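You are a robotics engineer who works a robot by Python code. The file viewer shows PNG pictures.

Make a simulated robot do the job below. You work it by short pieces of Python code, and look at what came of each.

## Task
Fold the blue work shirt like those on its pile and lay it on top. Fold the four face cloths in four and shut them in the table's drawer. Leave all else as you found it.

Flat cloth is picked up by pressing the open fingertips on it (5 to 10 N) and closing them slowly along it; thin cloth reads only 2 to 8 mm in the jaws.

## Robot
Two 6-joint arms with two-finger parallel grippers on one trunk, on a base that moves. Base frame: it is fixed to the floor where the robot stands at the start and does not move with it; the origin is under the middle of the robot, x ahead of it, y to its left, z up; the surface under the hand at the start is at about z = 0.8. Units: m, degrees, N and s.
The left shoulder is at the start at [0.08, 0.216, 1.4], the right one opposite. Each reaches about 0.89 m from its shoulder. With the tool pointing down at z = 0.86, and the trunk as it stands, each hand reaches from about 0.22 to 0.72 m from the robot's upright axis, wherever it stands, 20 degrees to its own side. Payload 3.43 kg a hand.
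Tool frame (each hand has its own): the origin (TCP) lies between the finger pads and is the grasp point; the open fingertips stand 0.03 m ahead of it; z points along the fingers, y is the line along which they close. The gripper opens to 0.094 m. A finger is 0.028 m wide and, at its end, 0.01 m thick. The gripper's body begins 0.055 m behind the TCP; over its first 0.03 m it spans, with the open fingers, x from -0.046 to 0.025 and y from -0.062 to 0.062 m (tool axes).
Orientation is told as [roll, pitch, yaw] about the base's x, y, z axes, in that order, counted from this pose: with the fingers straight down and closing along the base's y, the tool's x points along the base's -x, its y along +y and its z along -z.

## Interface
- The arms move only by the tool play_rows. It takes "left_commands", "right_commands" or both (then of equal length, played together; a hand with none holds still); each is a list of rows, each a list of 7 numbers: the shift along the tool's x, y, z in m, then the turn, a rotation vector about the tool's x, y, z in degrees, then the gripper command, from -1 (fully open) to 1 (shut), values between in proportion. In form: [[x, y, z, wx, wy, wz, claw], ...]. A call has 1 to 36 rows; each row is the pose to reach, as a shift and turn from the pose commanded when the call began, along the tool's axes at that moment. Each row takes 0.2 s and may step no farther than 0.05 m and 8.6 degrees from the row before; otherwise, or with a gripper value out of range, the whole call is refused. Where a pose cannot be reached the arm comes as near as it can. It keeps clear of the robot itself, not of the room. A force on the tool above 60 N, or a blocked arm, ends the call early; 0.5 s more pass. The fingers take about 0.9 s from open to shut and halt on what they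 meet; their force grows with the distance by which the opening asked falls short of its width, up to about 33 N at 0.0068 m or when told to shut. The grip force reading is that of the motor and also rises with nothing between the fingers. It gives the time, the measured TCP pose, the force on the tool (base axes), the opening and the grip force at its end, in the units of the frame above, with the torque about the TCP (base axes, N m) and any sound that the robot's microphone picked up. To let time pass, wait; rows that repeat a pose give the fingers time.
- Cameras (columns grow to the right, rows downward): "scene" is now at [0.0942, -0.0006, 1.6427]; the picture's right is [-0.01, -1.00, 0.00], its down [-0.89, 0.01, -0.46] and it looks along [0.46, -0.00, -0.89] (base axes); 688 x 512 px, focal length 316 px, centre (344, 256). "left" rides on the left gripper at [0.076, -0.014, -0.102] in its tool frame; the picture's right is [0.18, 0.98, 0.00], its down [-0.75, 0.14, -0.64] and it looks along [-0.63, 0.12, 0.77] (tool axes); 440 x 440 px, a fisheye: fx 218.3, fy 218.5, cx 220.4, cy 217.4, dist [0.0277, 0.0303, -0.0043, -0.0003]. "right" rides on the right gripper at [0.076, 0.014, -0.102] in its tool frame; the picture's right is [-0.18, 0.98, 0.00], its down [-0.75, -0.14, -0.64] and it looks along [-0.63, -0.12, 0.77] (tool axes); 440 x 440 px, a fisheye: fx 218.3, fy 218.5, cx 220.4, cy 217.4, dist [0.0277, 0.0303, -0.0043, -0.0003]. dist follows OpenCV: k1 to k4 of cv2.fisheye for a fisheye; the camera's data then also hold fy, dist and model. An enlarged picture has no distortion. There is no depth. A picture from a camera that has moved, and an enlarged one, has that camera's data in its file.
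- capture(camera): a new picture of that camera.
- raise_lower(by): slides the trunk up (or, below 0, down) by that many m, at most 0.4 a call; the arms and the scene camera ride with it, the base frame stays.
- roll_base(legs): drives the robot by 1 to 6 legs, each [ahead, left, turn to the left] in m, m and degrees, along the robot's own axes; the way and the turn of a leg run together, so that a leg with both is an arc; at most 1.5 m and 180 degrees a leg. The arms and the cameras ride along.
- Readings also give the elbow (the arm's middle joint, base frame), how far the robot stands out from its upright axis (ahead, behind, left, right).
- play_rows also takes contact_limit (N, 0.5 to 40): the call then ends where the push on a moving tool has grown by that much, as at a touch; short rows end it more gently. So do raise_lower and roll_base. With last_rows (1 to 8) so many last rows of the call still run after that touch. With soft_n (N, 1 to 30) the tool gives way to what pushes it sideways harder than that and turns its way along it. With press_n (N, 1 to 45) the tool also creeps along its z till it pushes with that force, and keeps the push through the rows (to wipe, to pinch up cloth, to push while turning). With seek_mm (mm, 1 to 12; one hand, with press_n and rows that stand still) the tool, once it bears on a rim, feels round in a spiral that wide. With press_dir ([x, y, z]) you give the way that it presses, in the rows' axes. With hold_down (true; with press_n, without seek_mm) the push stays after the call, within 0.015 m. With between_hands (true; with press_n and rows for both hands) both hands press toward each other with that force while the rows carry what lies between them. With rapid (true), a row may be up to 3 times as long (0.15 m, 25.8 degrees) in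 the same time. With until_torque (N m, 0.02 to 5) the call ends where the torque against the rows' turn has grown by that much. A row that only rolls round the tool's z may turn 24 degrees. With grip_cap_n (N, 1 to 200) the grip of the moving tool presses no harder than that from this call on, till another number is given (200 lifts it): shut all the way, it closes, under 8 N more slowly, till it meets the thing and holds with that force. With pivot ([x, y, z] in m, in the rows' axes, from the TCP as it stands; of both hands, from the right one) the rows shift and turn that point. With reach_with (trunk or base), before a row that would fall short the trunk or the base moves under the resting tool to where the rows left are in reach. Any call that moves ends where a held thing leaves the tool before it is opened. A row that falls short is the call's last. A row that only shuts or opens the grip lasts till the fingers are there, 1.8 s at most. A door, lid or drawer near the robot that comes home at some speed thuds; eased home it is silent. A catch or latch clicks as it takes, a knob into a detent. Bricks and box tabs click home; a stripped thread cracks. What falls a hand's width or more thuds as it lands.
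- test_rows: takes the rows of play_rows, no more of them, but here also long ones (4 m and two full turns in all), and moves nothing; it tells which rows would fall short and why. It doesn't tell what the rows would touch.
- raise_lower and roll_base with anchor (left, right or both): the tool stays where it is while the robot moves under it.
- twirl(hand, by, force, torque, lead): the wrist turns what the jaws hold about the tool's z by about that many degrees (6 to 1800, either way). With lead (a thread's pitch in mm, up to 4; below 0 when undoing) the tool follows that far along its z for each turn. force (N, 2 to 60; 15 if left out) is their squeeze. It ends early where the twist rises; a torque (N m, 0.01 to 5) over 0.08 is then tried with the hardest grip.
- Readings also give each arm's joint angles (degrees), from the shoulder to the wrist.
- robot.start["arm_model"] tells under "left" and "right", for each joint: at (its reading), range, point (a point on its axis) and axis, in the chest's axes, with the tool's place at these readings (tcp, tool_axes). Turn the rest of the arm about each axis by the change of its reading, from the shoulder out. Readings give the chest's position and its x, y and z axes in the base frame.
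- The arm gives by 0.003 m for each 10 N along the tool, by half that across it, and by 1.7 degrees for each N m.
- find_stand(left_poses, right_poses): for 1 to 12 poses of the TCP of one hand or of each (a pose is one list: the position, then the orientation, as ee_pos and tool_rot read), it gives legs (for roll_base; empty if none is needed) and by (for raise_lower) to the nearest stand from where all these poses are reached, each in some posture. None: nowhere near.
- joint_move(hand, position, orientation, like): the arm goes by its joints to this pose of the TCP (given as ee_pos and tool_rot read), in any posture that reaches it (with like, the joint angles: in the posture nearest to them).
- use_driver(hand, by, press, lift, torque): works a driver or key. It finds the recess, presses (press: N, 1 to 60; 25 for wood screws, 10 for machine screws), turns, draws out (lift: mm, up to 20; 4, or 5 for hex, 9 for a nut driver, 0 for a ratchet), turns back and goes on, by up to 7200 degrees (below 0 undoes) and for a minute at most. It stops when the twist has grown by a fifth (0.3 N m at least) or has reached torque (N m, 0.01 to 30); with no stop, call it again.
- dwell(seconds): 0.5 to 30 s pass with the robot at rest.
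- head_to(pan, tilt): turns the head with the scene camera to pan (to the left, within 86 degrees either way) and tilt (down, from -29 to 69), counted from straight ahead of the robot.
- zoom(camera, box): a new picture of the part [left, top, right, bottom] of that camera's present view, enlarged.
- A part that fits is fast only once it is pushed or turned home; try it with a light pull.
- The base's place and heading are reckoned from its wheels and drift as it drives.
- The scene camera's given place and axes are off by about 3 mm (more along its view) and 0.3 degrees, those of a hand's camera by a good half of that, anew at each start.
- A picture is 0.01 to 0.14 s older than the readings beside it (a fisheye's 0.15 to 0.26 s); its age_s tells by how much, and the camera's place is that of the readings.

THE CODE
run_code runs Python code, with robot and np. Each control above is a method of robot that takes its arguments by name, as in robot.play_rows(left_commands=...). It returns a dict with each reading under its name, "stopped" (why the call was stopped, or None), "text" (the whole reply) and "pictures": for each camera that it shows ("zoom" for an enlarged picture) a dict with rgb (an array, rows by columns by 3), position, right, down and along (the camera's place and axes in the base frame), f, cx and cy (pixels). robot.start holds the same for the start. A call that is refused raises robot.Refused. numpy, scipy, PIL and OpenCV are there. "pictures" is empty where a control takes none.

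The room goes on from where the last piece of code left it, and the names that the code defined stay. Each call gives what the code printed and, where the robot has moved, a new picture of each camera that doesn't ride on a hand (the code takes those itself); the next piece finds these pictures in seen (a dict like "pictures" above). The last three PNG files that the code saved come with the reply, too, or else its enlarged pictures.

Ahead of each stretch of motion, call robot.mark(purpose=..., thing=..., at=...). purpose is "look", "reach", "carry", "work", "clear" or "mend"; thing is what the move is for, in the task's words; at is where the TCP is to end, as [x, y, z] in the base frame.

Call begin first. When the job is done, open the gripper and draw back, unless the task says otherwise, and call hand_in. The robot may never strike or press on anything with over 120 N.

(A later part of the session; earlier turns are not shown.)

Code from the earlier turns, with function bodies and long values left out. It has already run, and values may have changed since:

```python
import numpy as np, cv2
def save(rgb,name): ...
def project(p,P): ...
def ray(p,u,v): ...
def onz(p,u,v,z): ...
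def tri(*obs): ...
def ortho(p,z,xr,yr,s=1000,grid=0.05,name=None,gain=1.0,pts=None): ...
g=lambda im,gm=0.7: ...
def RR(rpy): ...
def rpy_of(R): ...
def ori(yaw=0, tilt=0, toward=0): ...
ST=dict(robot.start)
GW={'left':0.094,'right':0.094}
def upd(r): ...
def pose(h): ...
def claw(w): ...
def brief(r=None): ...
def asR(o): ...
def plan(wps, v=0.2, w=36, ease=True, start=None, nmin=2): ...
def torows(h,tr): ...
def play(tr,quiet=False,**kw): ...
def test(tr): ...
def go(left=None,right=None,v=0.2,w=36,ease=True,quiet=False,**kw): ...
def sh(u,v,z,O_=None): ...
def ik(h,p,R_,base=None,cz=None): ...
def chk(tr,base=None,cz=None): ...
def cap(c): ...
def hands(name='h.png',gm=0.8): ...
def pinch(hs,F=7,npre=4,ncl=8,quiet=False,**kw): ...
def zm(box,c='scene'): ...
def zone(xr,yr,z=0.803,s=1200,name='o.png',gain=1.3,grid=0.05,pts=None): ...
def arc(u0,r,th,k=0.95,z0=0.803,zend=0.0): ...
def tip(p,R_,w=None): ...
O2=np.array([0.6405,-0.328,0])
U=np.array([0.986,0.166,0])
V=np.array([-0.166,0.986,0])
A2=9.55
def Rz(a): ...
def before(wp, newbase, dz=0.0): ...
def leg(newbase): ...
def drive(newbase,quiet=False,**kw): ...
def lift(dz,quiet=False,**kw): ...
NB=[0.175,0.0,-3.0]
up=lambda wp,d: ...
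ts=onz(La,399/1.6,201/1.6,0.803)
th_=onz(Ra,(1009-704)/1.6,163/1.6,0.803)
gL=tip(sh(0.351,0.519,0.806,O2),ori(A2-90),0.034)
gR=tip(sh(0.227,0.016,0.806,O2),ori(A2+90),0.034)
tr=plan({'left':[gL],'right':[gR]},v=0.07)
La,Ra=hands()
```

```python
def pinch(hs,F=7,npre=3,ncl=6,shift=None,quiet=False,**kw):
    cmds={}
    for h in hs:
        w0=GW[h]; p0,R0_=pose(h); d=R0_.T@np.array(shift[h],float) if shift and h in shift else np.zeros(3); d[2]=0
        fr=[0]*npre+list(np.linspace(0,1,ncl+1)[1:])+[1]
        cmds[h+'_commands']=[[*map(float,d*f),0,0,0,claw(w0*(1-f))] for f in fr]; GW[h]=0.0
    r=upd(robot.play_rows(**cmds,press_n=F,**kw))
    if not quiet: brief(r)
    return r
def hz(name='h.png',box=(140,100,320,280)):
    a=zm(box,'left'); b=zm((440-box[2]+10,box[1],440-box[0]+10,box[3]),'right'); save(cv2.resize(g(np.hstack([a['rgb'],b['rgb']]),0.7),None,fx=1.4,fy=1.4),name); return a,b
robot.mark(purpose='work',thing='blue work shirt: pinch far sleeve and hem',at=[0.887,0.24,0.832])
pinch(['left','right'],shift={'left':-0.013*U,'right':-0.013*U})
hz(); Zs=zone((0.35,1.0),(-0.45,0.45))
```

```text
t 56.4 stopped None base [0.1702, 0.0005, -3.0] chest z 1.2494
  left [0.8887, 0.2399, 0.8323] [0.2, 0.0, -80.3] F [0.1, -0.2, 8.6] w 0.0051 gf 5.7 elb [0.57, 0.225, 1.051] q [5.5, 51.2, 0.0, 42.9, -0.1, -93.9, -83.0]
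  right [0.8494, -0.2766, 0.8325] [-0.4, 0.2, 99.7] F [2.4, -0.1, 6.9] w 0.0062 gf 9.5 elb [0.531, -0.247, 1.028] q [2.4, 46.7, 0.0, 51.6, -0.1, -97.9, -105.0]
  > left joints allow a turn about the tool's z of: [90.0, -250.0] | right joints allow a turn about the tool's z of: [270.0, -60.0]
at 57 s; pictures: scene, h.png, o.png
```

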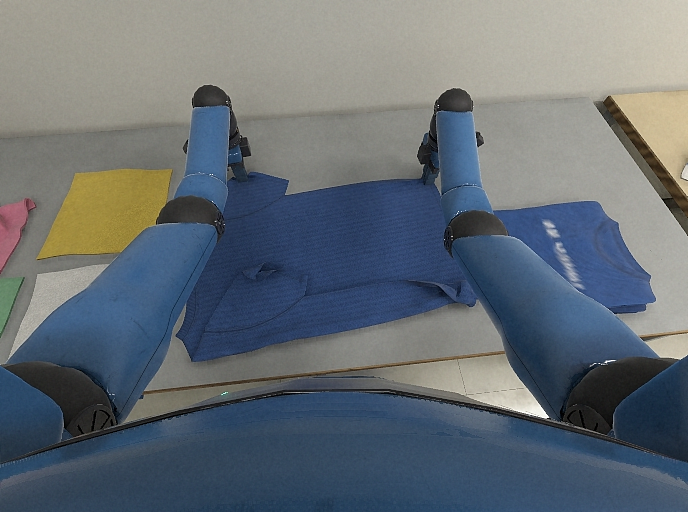

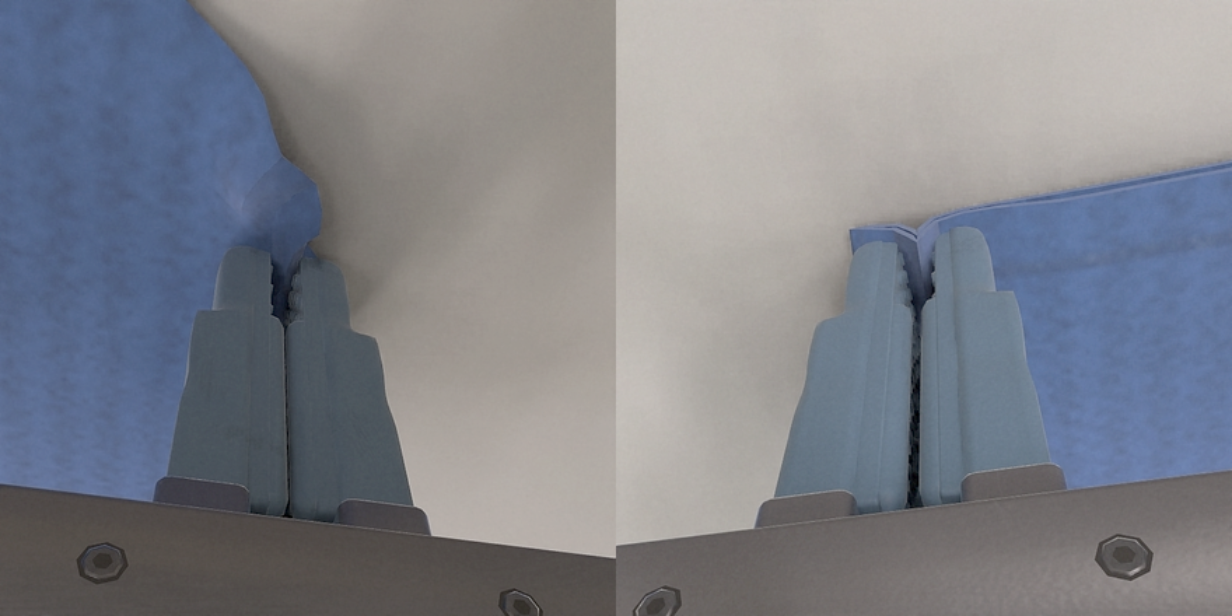

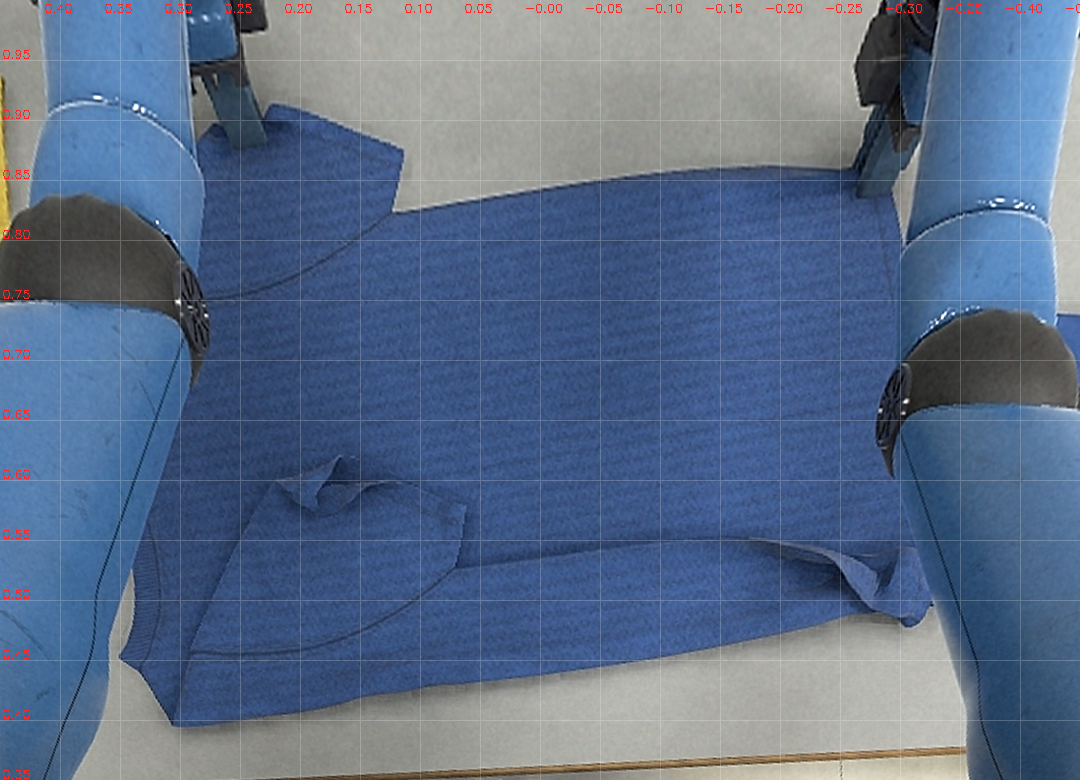

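```python
O3=O2+0.004*U
def W_(u,v,h,yaw,t,w=None): return tip(sh(u,v,0.803+h,O3),ori(yaw,t,A2),w)
vl,vr=0.519,0.017
s1={'left':[W_(0.305,vl,0.085,A2-90,8),W_(0.225,vl,0.15,A2-90,22)],'right':[W_(0.203,vr,0.024,A2+90,14),W_(0.185,vr,0.038,A2+90,33)]}
tr1=plan(s1,v=0.14); chk(tr1); r=test(tr1)
b=ST['robot x, y, heading']; NB=[b[0]-0.089,b[1]-0.015,b[2]]
st2={h:(s1[h][-1][0]-0.09*U,s1[h][-1][1],0) for h in s1}
s2={'left':[W_(0.045,vl,0.125,A2-90,40),W_(-0.035,vl,0.048,A2-90,58)],'right':[W_(0.086,vr,0.032,A2+90,44),W_(0.080,vr,0.024,A2+90,54)]}
chk(plan(s2,v=0.14,start=st2),NB)
if 'every row' in r['text']:
    robot.mark(purpose='work',thing='blue work shirt: fold the far side in',at=list(map(float,s2['left'][-1][0])))
    play(tr1,quiet=True); drive(NB,quiet=True)
    tr2=plan(s2,v=0.14); r=test(tr2)
    if 'every row' in r['text']: play(tr2)
    Zs=zone((0.35,1.0),(-0.45,0.45)); hands()
```

```text
left n 10 reach 0.658/.68 flex 113/147 wrist 119/115 yaw 2..6 roll 0..4 q7 -83..-83 elbow z 0.95
right n 10 reach 0.644/.68 flex 96/147 wrist 99/115 yaw -7..-2 roll 0..11 q7 105..107 elbow z 0.93
left hand would fall short: row 7, 8, 9, 10 (row 7: joint 5 at its end (1 is at the shoulder); short by 0.01 m and 1.0 degrees; the last pose is in reach with the trunk moved by 0.05 m; with reach_with the robot looks for a place from which the rows are in reach)
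left n 10 reach 0.429/.68 flex 142/147 wrist 119/115 yaw -15..2 roll 5..29 q7 -83..-57 elbow z 0.89
right n 10 reach 0.510/.68 flex 102/147 wrist 85/115 yaw -11..-7 roll 11..22 q7 108..116 elbow z 0.90
at 57 s; pictures: scene
```

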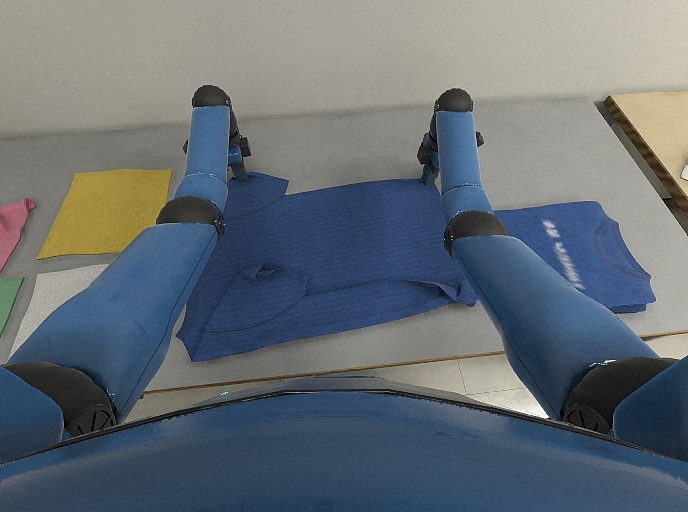

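```python
s1={'left':[W_(0.305,vl,0.083,A2-90,15),W_(0.225,vl,0.145,A2-90,31)],'right':[W_(0.203,vr,0.024,A2+90,14),W_(0.185,vr,0.038,A2+90,33)]}
tr1=plan(s1,v=0.14); chk(tr1); r=test(tr1)
st2={h:(s1[h][-1][0]-0.09*U,s1[h][-1][1],0) for h in s1}
s2={'left':[W_(0.045,vl,0.115,A2-90,46),W_(-0.035,vl,0.048,A2-90,58)],'right':[W_(0.086,vr,0.032,A2+90,44),W_(0.080,vr,0.024,A2+90,54)]}
chk(plan(s2,v=0.14,start=st2),NB)
if 'every row' in r['text']:
    robot.mark(purpose='work',thing='blue work shirt: fold the far side in',at=list(map(float,s2['left'][-1][0])))
    play(tr1,quiet=True); drive(NB,quiet=True)
    tr2=plan(s2,v=0.14); r=test(tr2)
    if 'every row' in r['text']: play(tr2)
    Zs=zone((0.35,1.0),(-0.45,0.45)); hands()
```

```text
left n 10 reach 0.656/.68 flex 119/147 wrist 110/115 yaw 2..6 roll 0..6 q7 -83..-83 elbow z 0.93
right n 10 reach 0.644/.68 flex 96/147 wrist 99/115 yaw -7..-2 roll 0..11 q7 105..107 elbow z 0.93
every row is in reach
left n 10 reach 0.404/.68 flex 141/147 wrist 109/115 yaw -15..1 roll 6..29 q7 -83..-57 elbow z 0.89
right n 10 reach 0.511/.68 flex 102/147 wrist 85/115 yaw -11..-7 roll 11..22 q7 108..116 elbow z 0.90
every row is in reach
t 63.7 stopped None base [0.0869, -0.0166, -2.9] chest z 1.2493
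  left [0.4986, 0.1748, 0.8672] [57.8, 0.0, -80.5] F [-1.0, -0.7, 0.2] w 0.0043 gf 4.9 elb [0.029, 0.245, 0.92] q [-15.5, -31.0, 0.0, 137.9, -28.5, -55.9, -57.3]
  right [0.696, -0.3015, 0.8443] [-54.1, -0.1, 99.5] F [1.2, 2.1, -1.7] w 0.0047 gf 33.2 elb [0.23, -0.253, 0.893] q [11.3, 6.4, 0.0, 103.1, 22.1, -59.7, -115.9]
  > left joints allow a turn about the tool's z of: [110.0, -230.0] | right joints allow a turn about the tool's z of: [280.0, -50.0]
at 65 s; pictures: scene, o.png, h.png
```

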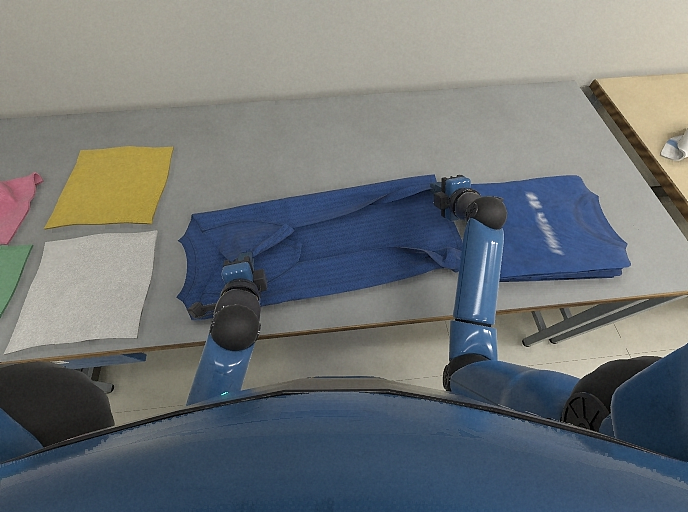

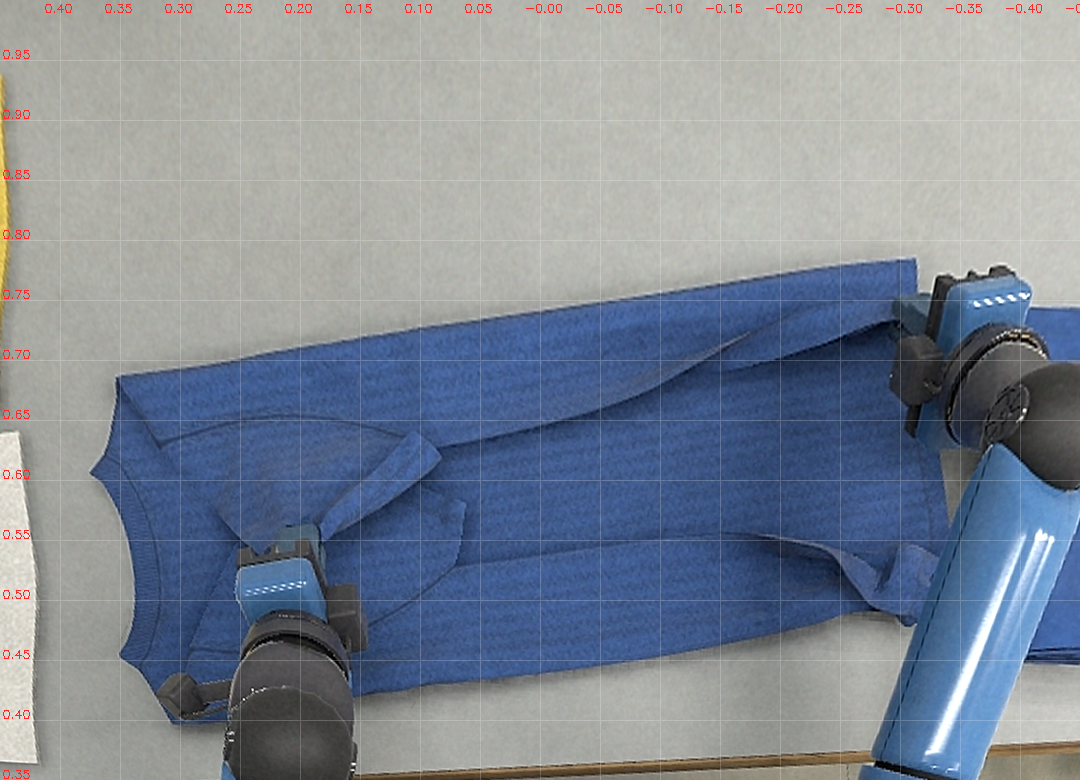

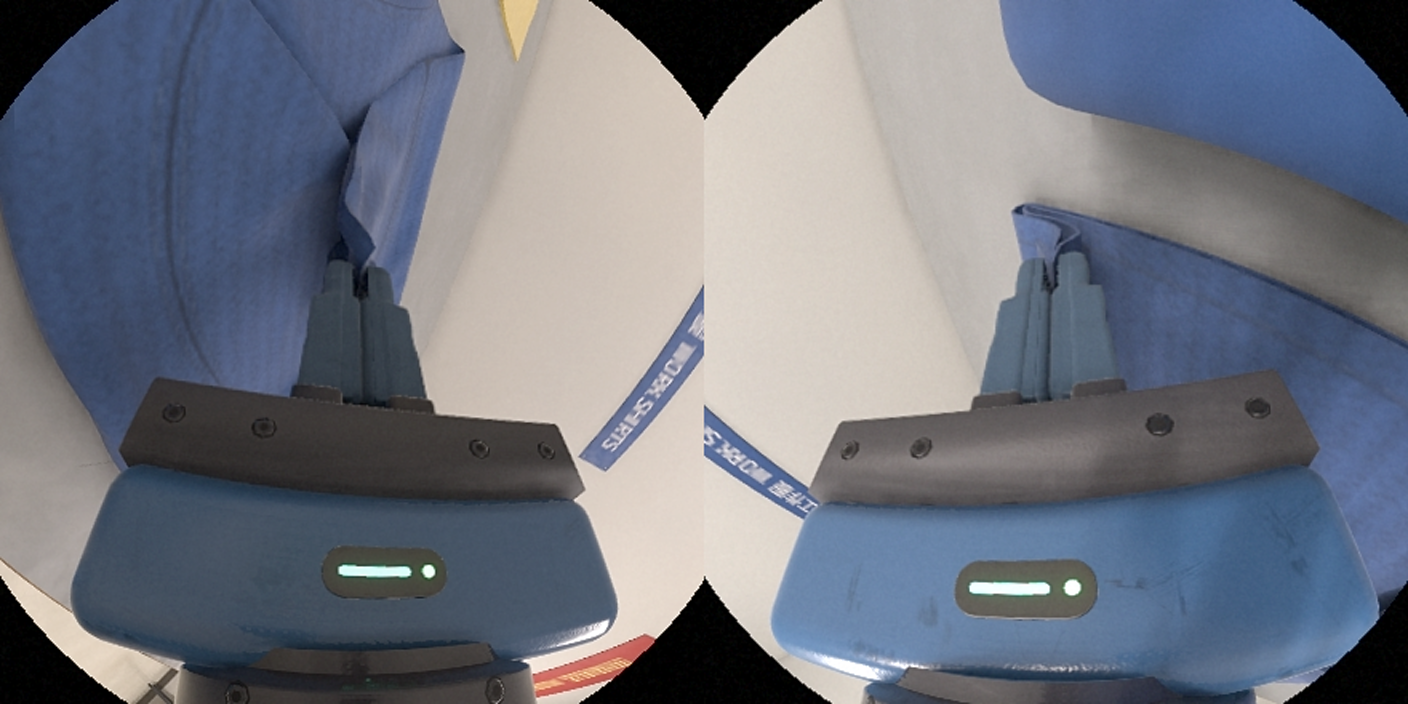

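```python
s3={'left':[W_(-0.060,vl,0.038,A2-90,58),W_(-0.062,vl,0.040,A2-90,58,0.022),W_(-0.105,vl,0.075,A2-90,55,0.03)],
    'right':[W_(0.075,vr,0.022,A2+90,55),W_(0.074,vr,0.025,A2+90,55,0.022),W_(0.03,vr,0.06,A2+90,50,0.03)]}
tr=plan({h:v[:2] for h,v in s3.items()},v=0.07); 
for h in tr: tr[h]+= [tr[h][-1]]*2
tb=plan({h:v[2:] for h,v in s3.items()},v=0.1,start={h:tr[h][-1] for h in tr})
for h in tr: tr[h]+=tb[h]
chk(tr); r=test(tr)
if 'every row' in r['text']:
    robot.mark(purpose='clear',thing='blue work shirt: lay the far flap down and let go',at=list(map(float,tr['left'][-1][0])))
    play(tr); Zs=zone((0.35,1.0),(-0.45,0.45)); La,Ra=hands()
    a=zm([300,170,440,330],'left'); b=zm([280,370,440,440],'left'); save(np.hstack([cv2.resize(x['rgb'][::-1,::-1],(600,600)) for x in(a,b)]),'a.png')
```

```text
left n 13 reach 0.315/.68 flex 149/147 wrist 67/115 yaw -31..-16 roll 29..38 q7 -57..-44 elbow z 0.92
right n 13 reach 0.481/.68 flex 116/147 wrist 74/115 yaw -13..-11 roll 20..23 q7 113..117 elbow z 0.89
left hand would fall short: row 12, 13 (row 12: joint 3 at its end (1 is at the shoulder); short by 0.004 m and 0.0 degrees; the last pose is in reach with the trunk moved by 0.05 m; with reach_with the robot looks for a place from which the rows are in reach)
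at 68 s; pictures: scene
```

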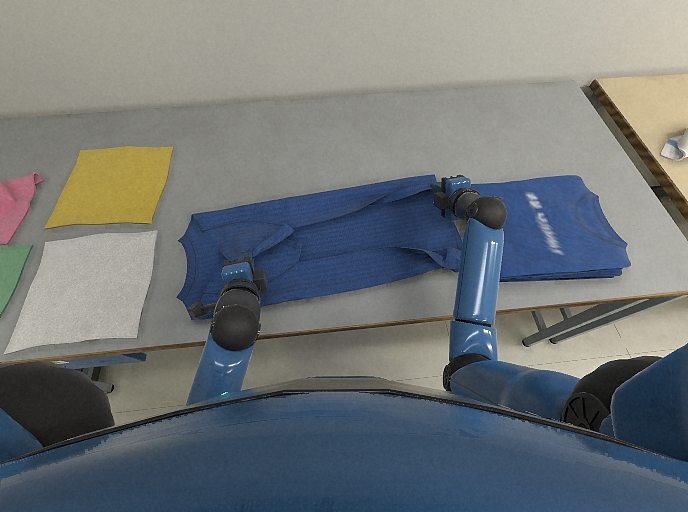

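```python
s3['left'][2]=W_(-0.095,vl,0.056,A2-90,58,0.03)
tr=plan({h:v[:2] for h,v in s3.items()},v=0.07); 
for h in tr: tr[h]+= [tr[h][-1]]*2
tb=plan({h:v[2:] for h,v in s3.items()},v=0.1,start={h:tr[h][-1] for h in tr})
for h in tr: tr[h]+=tb[h]
chk(tr); r=test(tr)
if 'every row' in r['text']:
    robot.mark(purpose='clear',thing='blue work shirt: lay the far flap down and let go',at=list(map(float,tr['left'][-1][0]+[0,0,0.15])))
    play(tr); La,Ra=hands()
    a=zm([300,170,440,330],'left'); b=zm([280,370,440,440],'left'); save(np.hstack([cv2.resize(x['rgb'][::-1,::-1],(600,600)) for x in(a,b)]),'a.png')
```

```text
left n 13 reach 0.315/.68 flex 143/147 wrist 60/115 yaw -30..-16 roll 29..41 q7 -57..-40 elbow z 0.92
right n 13 reach 0.481/.68 flex 116/147 wrist 74/115 yaw -13..-11 roll 20..23 q7 113..117 elbow z 0.89
every row is in reach
t 75.6 stopped None base [0.0869, -0.0166, -2.9] chest z 1.2493
  left [0.4397, 0.1641, 0.8741] [58.2, -0.1, -80.5] F [0.0, -0.2, -0.8] w 0.0304 gf 0.2 elb [0.002, 0.311, 0.951] q [-30.7, -40.7, 0.0, 143.0, -41.7, -60.3, -39.9]
  right [0.6492, -0.3092, 0.8829] [-50.2, 0.0, 99.4] F [-0.7, 1.7, -2.3] w 0.0296 gf 0.1 elb [0.211, -0.251, 0.89] q [13.7, 3.5, 0.0, 116.1, 20.6, -73.4, -113.4]
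  > left joints allow a turn about the tool's z of: [130.0, -210.0] | right joints allow a turn about the tool's z of: [280.0, -50.0]
at 76 s; pictures: scene, h.png, a.png
```

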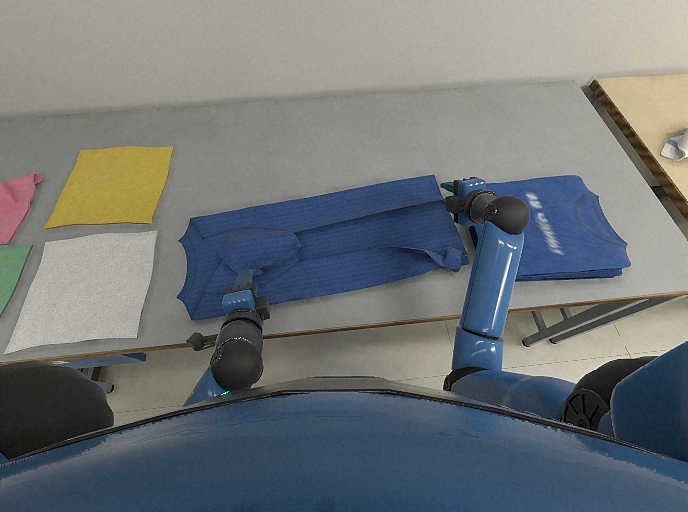

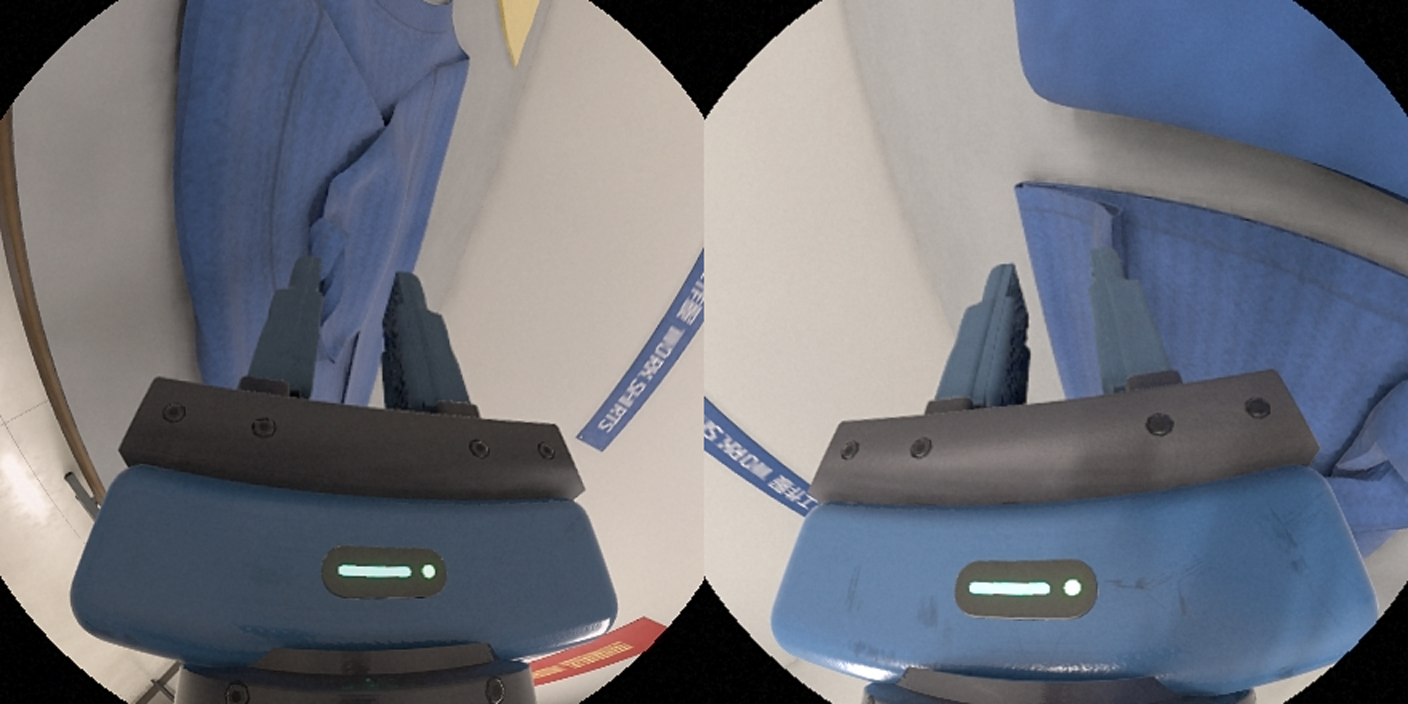

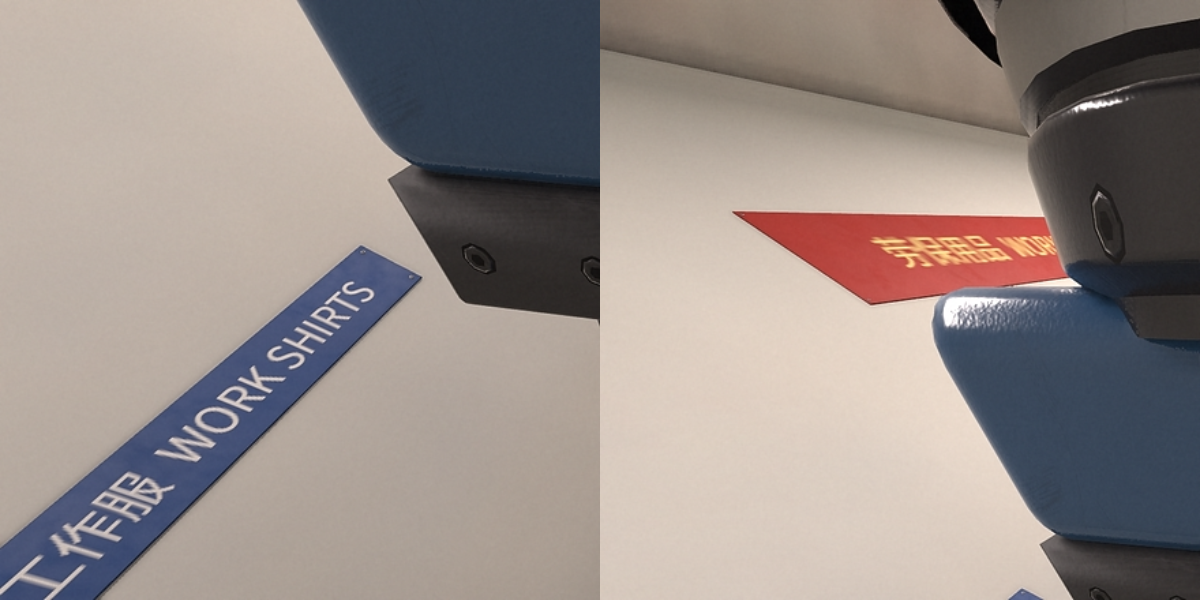

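```python
Zs=zone((0.35,0.85),(-0.45,0.45),s=1500)
p=cap('scene'); uv=project(p,np.array([0.52,-0.28,0.81])); c=zm([uv[0]-55,uv[1]-40,uv[0]+55,uv[1]+42])
b=zm([350,190,440,340],'right')
save(np.hstack([g(c['rgb'],0.65),cv2.resize(g(b['rgb'],0.65),(512,512))]),'a.png')
ortho(c,0.81,(0.44,0.62),(-0.38,-0.14),s=3200,gain=1.6,grid=0.02,name='b.png');
```

```text
at 76 s; pictures: o.png, a.png, b.png
```

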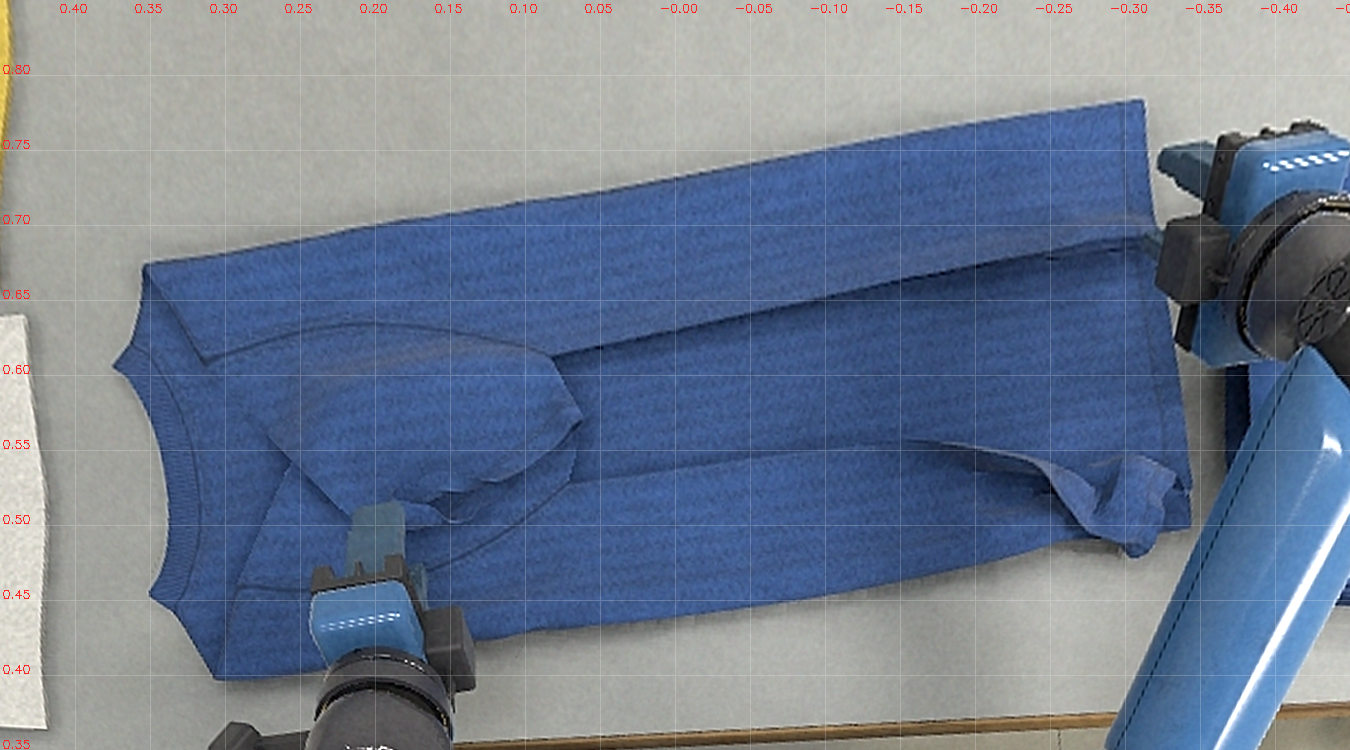

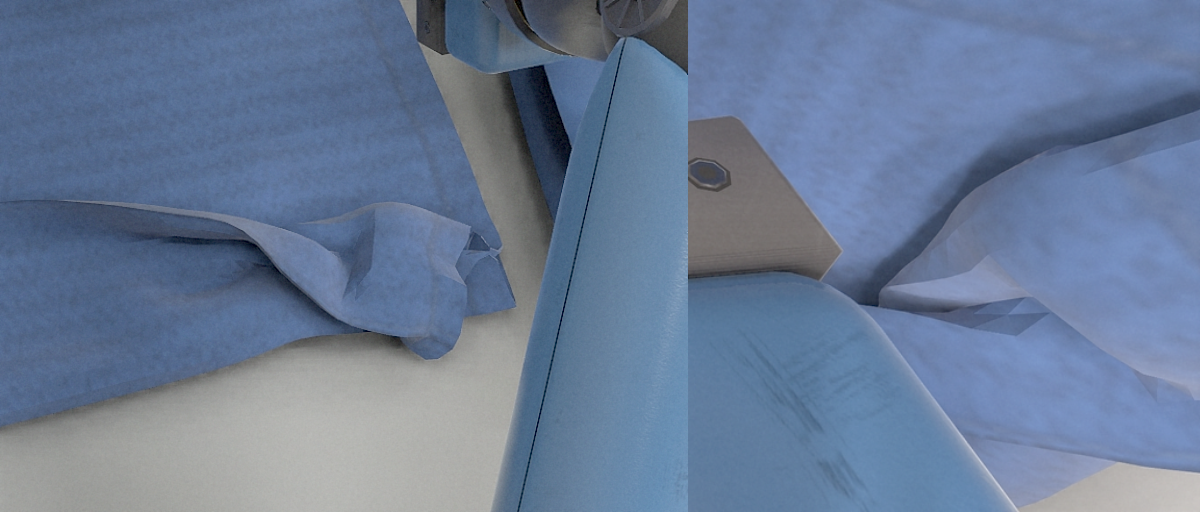

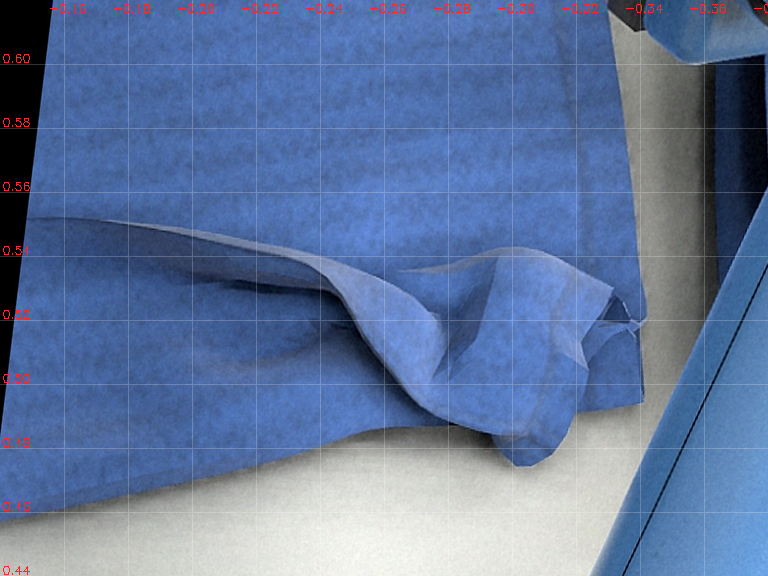

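```python
def segd(a,b,c,d):
    s=np.linspace(0,1,12)[:,None]; P=a+s*(b-a); v=d-c
    t=np.clip(((P-c)@v)/max(v@v,1e-9),0,1)[:,None]; return np.linalg.norm(P-(c+t*v),axis=1).min()
def caps(h,p,R_,I):
    x,y,z=R_.T; sg=-1 if h=='left' else 1
    return [(I['S'],I['E'],0.058),(I['E'],I['W'],0.042),(I['W'],p-0.10*z,0.04),(p-0.075*z-0.01*x-0.035*y,p-0.075*z-0.01*x+0.035*y,0.036),(p-0.11*z+0.05*x,p-0.11*z+0.08*x+sg*0.014*y,0.022),(p-0.05*z,p+0.02*z,0.02)]
def both(wl,wr,base,cz):
    Il=ik('left',wl[0],wl[1],base,cz); Ir=ik('right',wr[0],wr[1],base,cz)
    cl=min(segd(a,b,c,d)-r1-r2 for a,b,r1 in caps('left',wl[0],wl[1],Il) for c,d,r2 in caps('right',wr[0],wr[1],Ir))
    B=Rz(base[2]); o=np.array([base[0],base[1],0]); tc=1
    for I in(Il,Ir):
        for s in np.linspace(0,1,5):
            q=B.T@(I['E']+s*(I['W']-I['E'])-o); tc=min(tc,np.hypot(q[0]+0.02,q[1])-0.13-0.05)
    m=min(min((0.675-I['reach'])*1000/3,146-I['flex'],114-I['wrist'],105-abs(I['yaw']),160-abs(I['roll']),168-abs(I['q7'])) for I in(Il,Ir))
    return m,cl,tc,Il,Ir
def pair(far,y,h,tilt,az,xf,xn,dy=0.0,yaw=5):
    wf=tip([xf,y+dy,0.803+h],ori(yaw,tilt,az)); wn=tip([xn,y,0.803+h],ori(yaw,tilt,az))
    return (wf,wn) if far=='left' else (wn,wf)
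def rng(far,hd,xb,cz,*a,**k):
    ok=[]
    for y in np.arange(-0.7,0.71,0.02):
        m,cl,tc,_,_=both(*pair(far,y,*a,**k),[xb,0,hd],cz)
        if m>0 and cl>0.02 and tc>0: ok.append(y)
    return '%.2f..%.2f'%(min(ok),max(ok)) if ok else '-'
for far,hds in(('left',(0,-20,-40,-60)),('right',(0,20,40))):
  for hd in hds:
    for cz in(1.36,1.46):
        print(far,hd,cz,'Y1 pinch',rng(far,hd,0.13,cz,0,0,0,0.755,0.535,0.037),'mid',rng(far,hd,0.13,cz,0.19,28,-80,0.71,0.49,0.037),'end',rng(far,hd,0.13,cz,0.04,55,-80,0.655,0.435,0.037),
         '| Y2 pinch',rng(far,hd,0.13,cz,0,0,0,0.65,0.43,0.037),'mid',rng(far,hd,0.13,cz,0.22,25,93,0.70,0.48,0.01),'end',rng(far,hd,0.13,cz,0.07,52,93,0.705,0.485,0.01))
```

```text
left 0 1.36 Y1 pinch -0.04..0.02 mid - end -0.38..-0.26 | Y2 pinch -0.20..0.02 mid - end 0.12..0.14
left 0 1.46 Y1 pinch - mid -0.32..-0.28 end -0.24..-0.02 | Y2 pinch -0.10..0.06 mid -0.02..-0.02 end 0.34..0.38
left -20 1.36 Y1 pinch -0.20..-0.02 mid - end -0.48..-0.22 | Y2 pinch -0.32..0.02 mid - end -
left -20 1.46 Y1 pinch -0.08..0.04 mid -0.42..-0.26 end -0.36..-0.16 | Y2 pinch -0.22..0.02 mid - end 0.10..0.22
left -40 1.36 Y1 pinch -0.32..-0.08 mid -0.56..-0.44 end -0.58..-0.24 | Y2 pinch -0.42..-0.04 mid - end -
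left -40 1.46 Y1 pinch -0.22..-0.04 mid -0.52..-0.16 end -0.48..-0.24 | Y2 pinch -0.34..-0.04 mid - end -0.04..0.14
left -60 1.36 Y1 pinch -0.38..-0.14 mid -0.66..-0.30 end -0.66..-0.34 | Y2 pinch -0.50..-0.14 mid - end -
left -60 1.46 Y1 pinch - mid -0.62..-0.24 end -0.56..-0.34 | Y2 pinch -0.42..-0.14 mid -0.40..-0.40 end -
right 0 1.36 Y1 pinch - mid - end -0.14..-0.08 | Y2 pinch 0.08..0.14 mid - end -
right 0 1.46 Y1 pinch - mid 0.02..0.02 end -0.32..-0.22 | Y2 pinch -0.02..0.02 mid - end -0.02..-0.02
right 20 1.36 Y1 pinch 0.12..0.14 mid - end 0.02..0.02 | Y2 pinch 0.08..0.24 mid - end 0.30..0.38
right 20 1.46 Y1 pinch -0.02..0.00 mid 0.08..0.14 end -0.22..-0.08 | Y2 pinch 0.04..0.16 mid - end 0.18..0.26
right 40 1.36 Y1 pinch 0.18..0.26 mid - end - | Y2 pinch 0.10..0.34 mid - end 0.30..0.48
right 40 1.46 Y1 pinch 0.10..0.14 mid 0.20..0.24 end -0.14..0.02 | Y2 pinch 0.08..0.26 mid 0.36..0.48 end 0.24..0.38
at 76 s; pictures: none, as the robot has not moved
```

```python
oR=ori(A2+90,50,A2)
wps=[tip([0.53,-0.305,0.875],oR,0.008),tip([0.455,-0.306,0.848],oR,0.004),tip([0.452,-0.305,0.813],oR),tip([0.474,-0.302,0.812],oR),tip([0.490,-0.300,0.825],oR),tip([0.522,-0.300,0.838],oR)]
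tr=plan({'right':wps},v=[0.16,0.14,0.08,0.05,0.05,0.06]); chk(tr); r=test(tr)
if 'every row' in r['text']:
    robot.mark(purpose='mend',thing='blue work shirt: turn the near hem corner flat',at=list(map(float,wps[-1][0])))
    play(tr); Ra=cap('right'); b=zm([110,60,350,300],'right')
    p=cap('scene'); uv=project(p,np.array([0.52,-0.28,0.81])); c=zm([uv[0]-55,uv[1]-40,uv[0]+55,uv[1]+42])
    save(np.hstack([g(c['rgb'],0.65),cv2.resize(g(b['rgb'],0.65),(512,512))]),'a.png')
```

```text
right n 19 reach 0.416/.68 flex 142/147 wrist 79/115 yaw -37..-14 roll 21..38 q7 113..141 elbow z 0.89
right hand would fall short: row 7, 8, 9, 10, 11, 12, 13, 14, 15, 16, 17 (row 7: the arm would meet the robot's body; short by 0.027 m and 0.0 degrees; another posture of the arm reaches the last pose; with reach_with the robot looks for a place from which the rows are in reach)
at 76 s; pictures: scene
```

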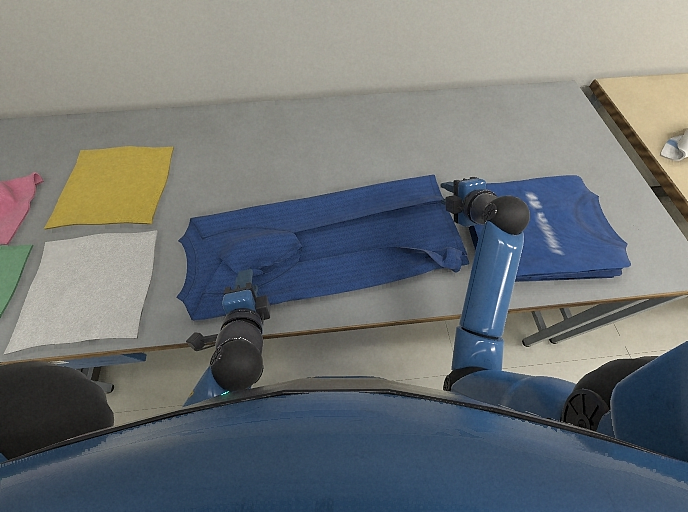

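```python
robot.mark(purpose='clear',thing='blue work shirt: lift clear of the strip',at=[0.649,-0.309,1.02])
lift(0.14,quiet=True)
oR=ori(A2+90,47,A2)
wps=[tip([0.50,-0.305,0.90],oR,0.01),tip([0.455,-0.306,0.848],oR,0.004),tip([0.452,-0.305,0.813],oR),tip([0.474,-0.302,0.812],oR),tip([0.490,-0.300,0.825],oR),tip([0.522,-0.300,0.838],oR)]
tr=plan({'right':wps},v=[0.2,0.14,0.08,0.05,0.05,0.06]); chk(tr); r=test(tr)
def lookhem():
    b=zm([110,60,350,300],'right')
    p=cap('scene'); uv=project(p,np.array([0.53,-0.28,0.81])); c=zm([uv[0]-50,uv[1]-37,uv[0]+50,uv[1]+37])
    save(np.hstack([g(c['rgb'],0.65),cv2.resize(g(b['rgb'],0.65),(512,512))]),'a.png')
if 'every row' in r['text']:
    robot.mark(purpose='mend',thing='blue work shirt: turn the near hem corner flat',at=list(map(float,wps[-1][0])))
    play(tr); lookhem()
```

```text
right n 19 reach 0.452/.68 flex 125/147 wrist 73/115 yaw -35..-14 roll 21..42 q7 114..154 elbow z 1.02
right hand would fall short: row 6, 7, 8, 9, 10, 11, 12, 13, 14, 15, 16, 17, 18, 19 (row 6: the arm would meet the robot's body; short by 0.023 m and 0.0 degrees; another posture of the arm reaches the last pose; with reach_with the robot looks for a place from which the rows are in reach)
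at 78 s; pictures: scene
```

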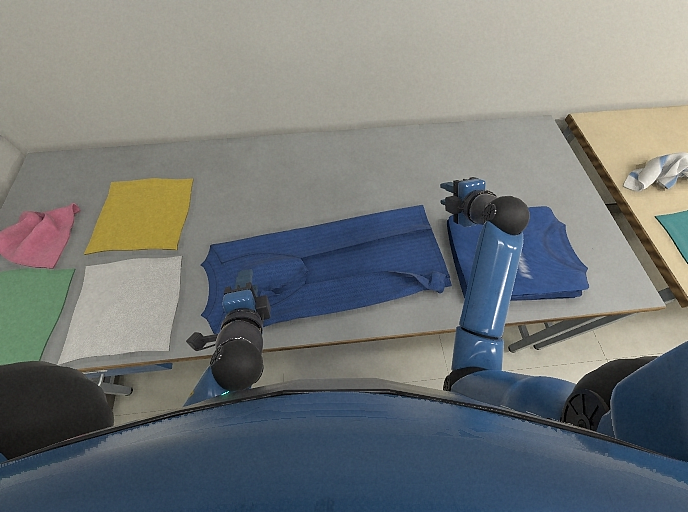

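```python
oR=ori(80,47,-10)
wps=[tip([0.50,-0.303,0.90],oR,0.01),tip([0.455,-0.299,0.848],oR,0.004),tip([0.452,-0.299,0.813],oR),tip([0.474,-0.302,0.812],oR),tip([0.490,-0.303,0.825],oR),tip([0.522,-0.304,0.838],oR)]
tr=plan({'right':wps},v=[0.2,0.14,0.08,0.05,0.05,0.06]); chk(tr); r=test(tr)
if 'every row' in r['text']:
    robot.mark(purpose='mend',thing='blue work shirt: turn the near hem corner flat',at=list(map(float,wps[-1][0])))
    play(tr); lookhem()
```

```text
right n 19 reach 0.444/.68 flex 128/147 wrist 73/115 yaw -13..-8 roll 1..19 q7 91..112 elbow z 1.02
every row is in reach
t 82.3 stopped None base [0.0869, -0.0166, -2.9] chest z 1.3888
  left [0.4398, 0.164, 1.0144] [58.2, -0.1, -80.5] F [-0.2, 0.1, -0.9] w 0.0304 gf 0.0 elb [0.003, 0.311, 1.09] q [-30.7, -40.6, 0.0, 143.2, -41.6, -60.5, -40.1]
  right [0.4997, -0.3016, 0.86] [-46.7, 0.1, 80.2] F [-1.1, 2.9, -0.3] w 0.0039 gf 0.1 elb [0.043, -0.211, 1.043] q [9.1, -24.2, 0.0, 113.2, 2.2, -42.4, -93.2]
  > right joints allow a turn about the tool's z of: [260.0, -80.0]
at 82 s; pictures: scene, a.png
```

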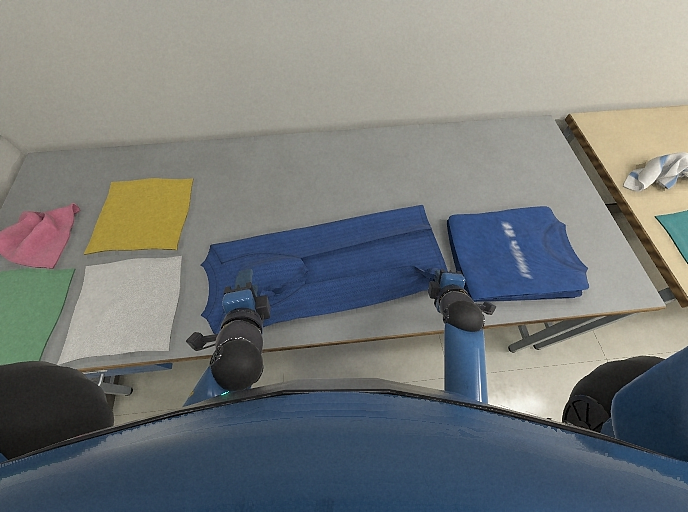

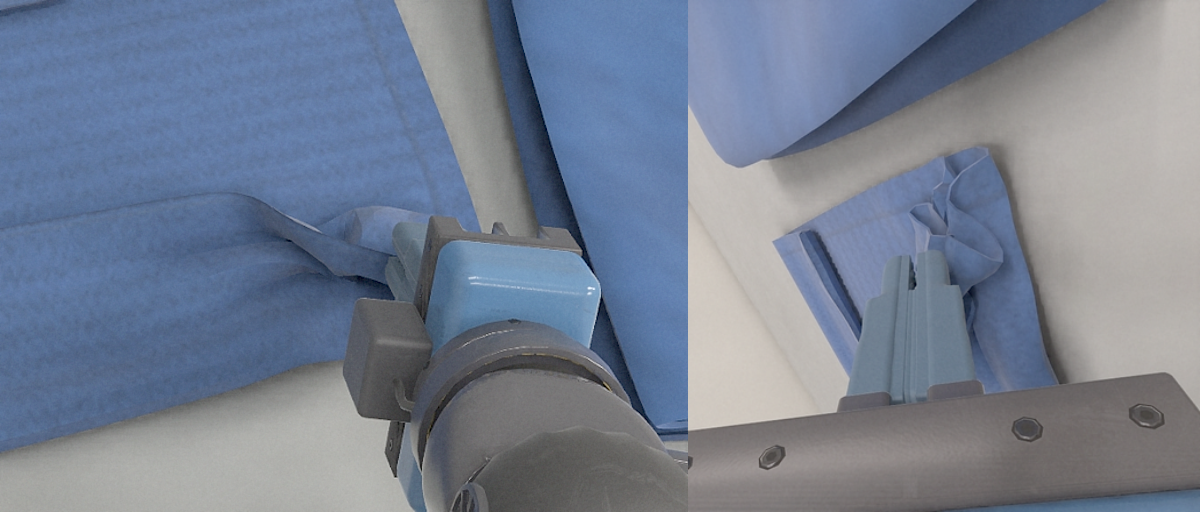

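```python
wps=[tip([0.542,-0.306,0.828],oR),tip([0.580,-0.310,0.823],oR),tip([0.615,-0.314,0.822],oR),tip([0.635,-0.315,0.86],oR)]
tr=plan({'right':wps},v=[0.05,0.05,0.05,0.1]); chk(tr)
robot.mark(purpose='mend',thing='blue work shirt: turn the near hem corner flat',at=list(map(float,wps[-1][0])))
play(tr); lookhem(); Zs=zone((0.35,0.85),(-0.45,0.45),s=1500); Ra=cap('right'); save(cv2.resize(g(Ra['rgb'],0.7),None,fx=2,fy=2),'h.png')
```

```text
right n 14 reach 0.502/.68 flex 113/147 wrist 49/115 yaw -8..-6 roll -1..2 q7 89..92 elbow z 1.02
t 85.5 stopped None base [0.0869, -0.0166, -2.9] chest z 1.3888
  left [0.4399, 0.164, 1.0143] [58.2, -0.1, -80.5] F [-0.2, 0.1, -0.9] w 0.0304 gf 0.1 elb [0.003, 0.311, 1.09] q [-30.7, -40.6, 0.0, 143.2, -41.6, -60.5, -40.1]
  right [0.6135, -0.3104, 0.8805] [-47.0, 0.1, 79.9] F [0.4, 2.2, -0.4] w 0.0039 gf 0.1 elb [0.15, -0.234, 1.025] q [6.3, -6.6, 0.0, 102.5, -1.0, -49.0, -88.7]
  > right joints allow a turn about the tool's z of: [260.0, -80.0]
at 86 s; pictures: scene, a.png, o.png, h.png
```

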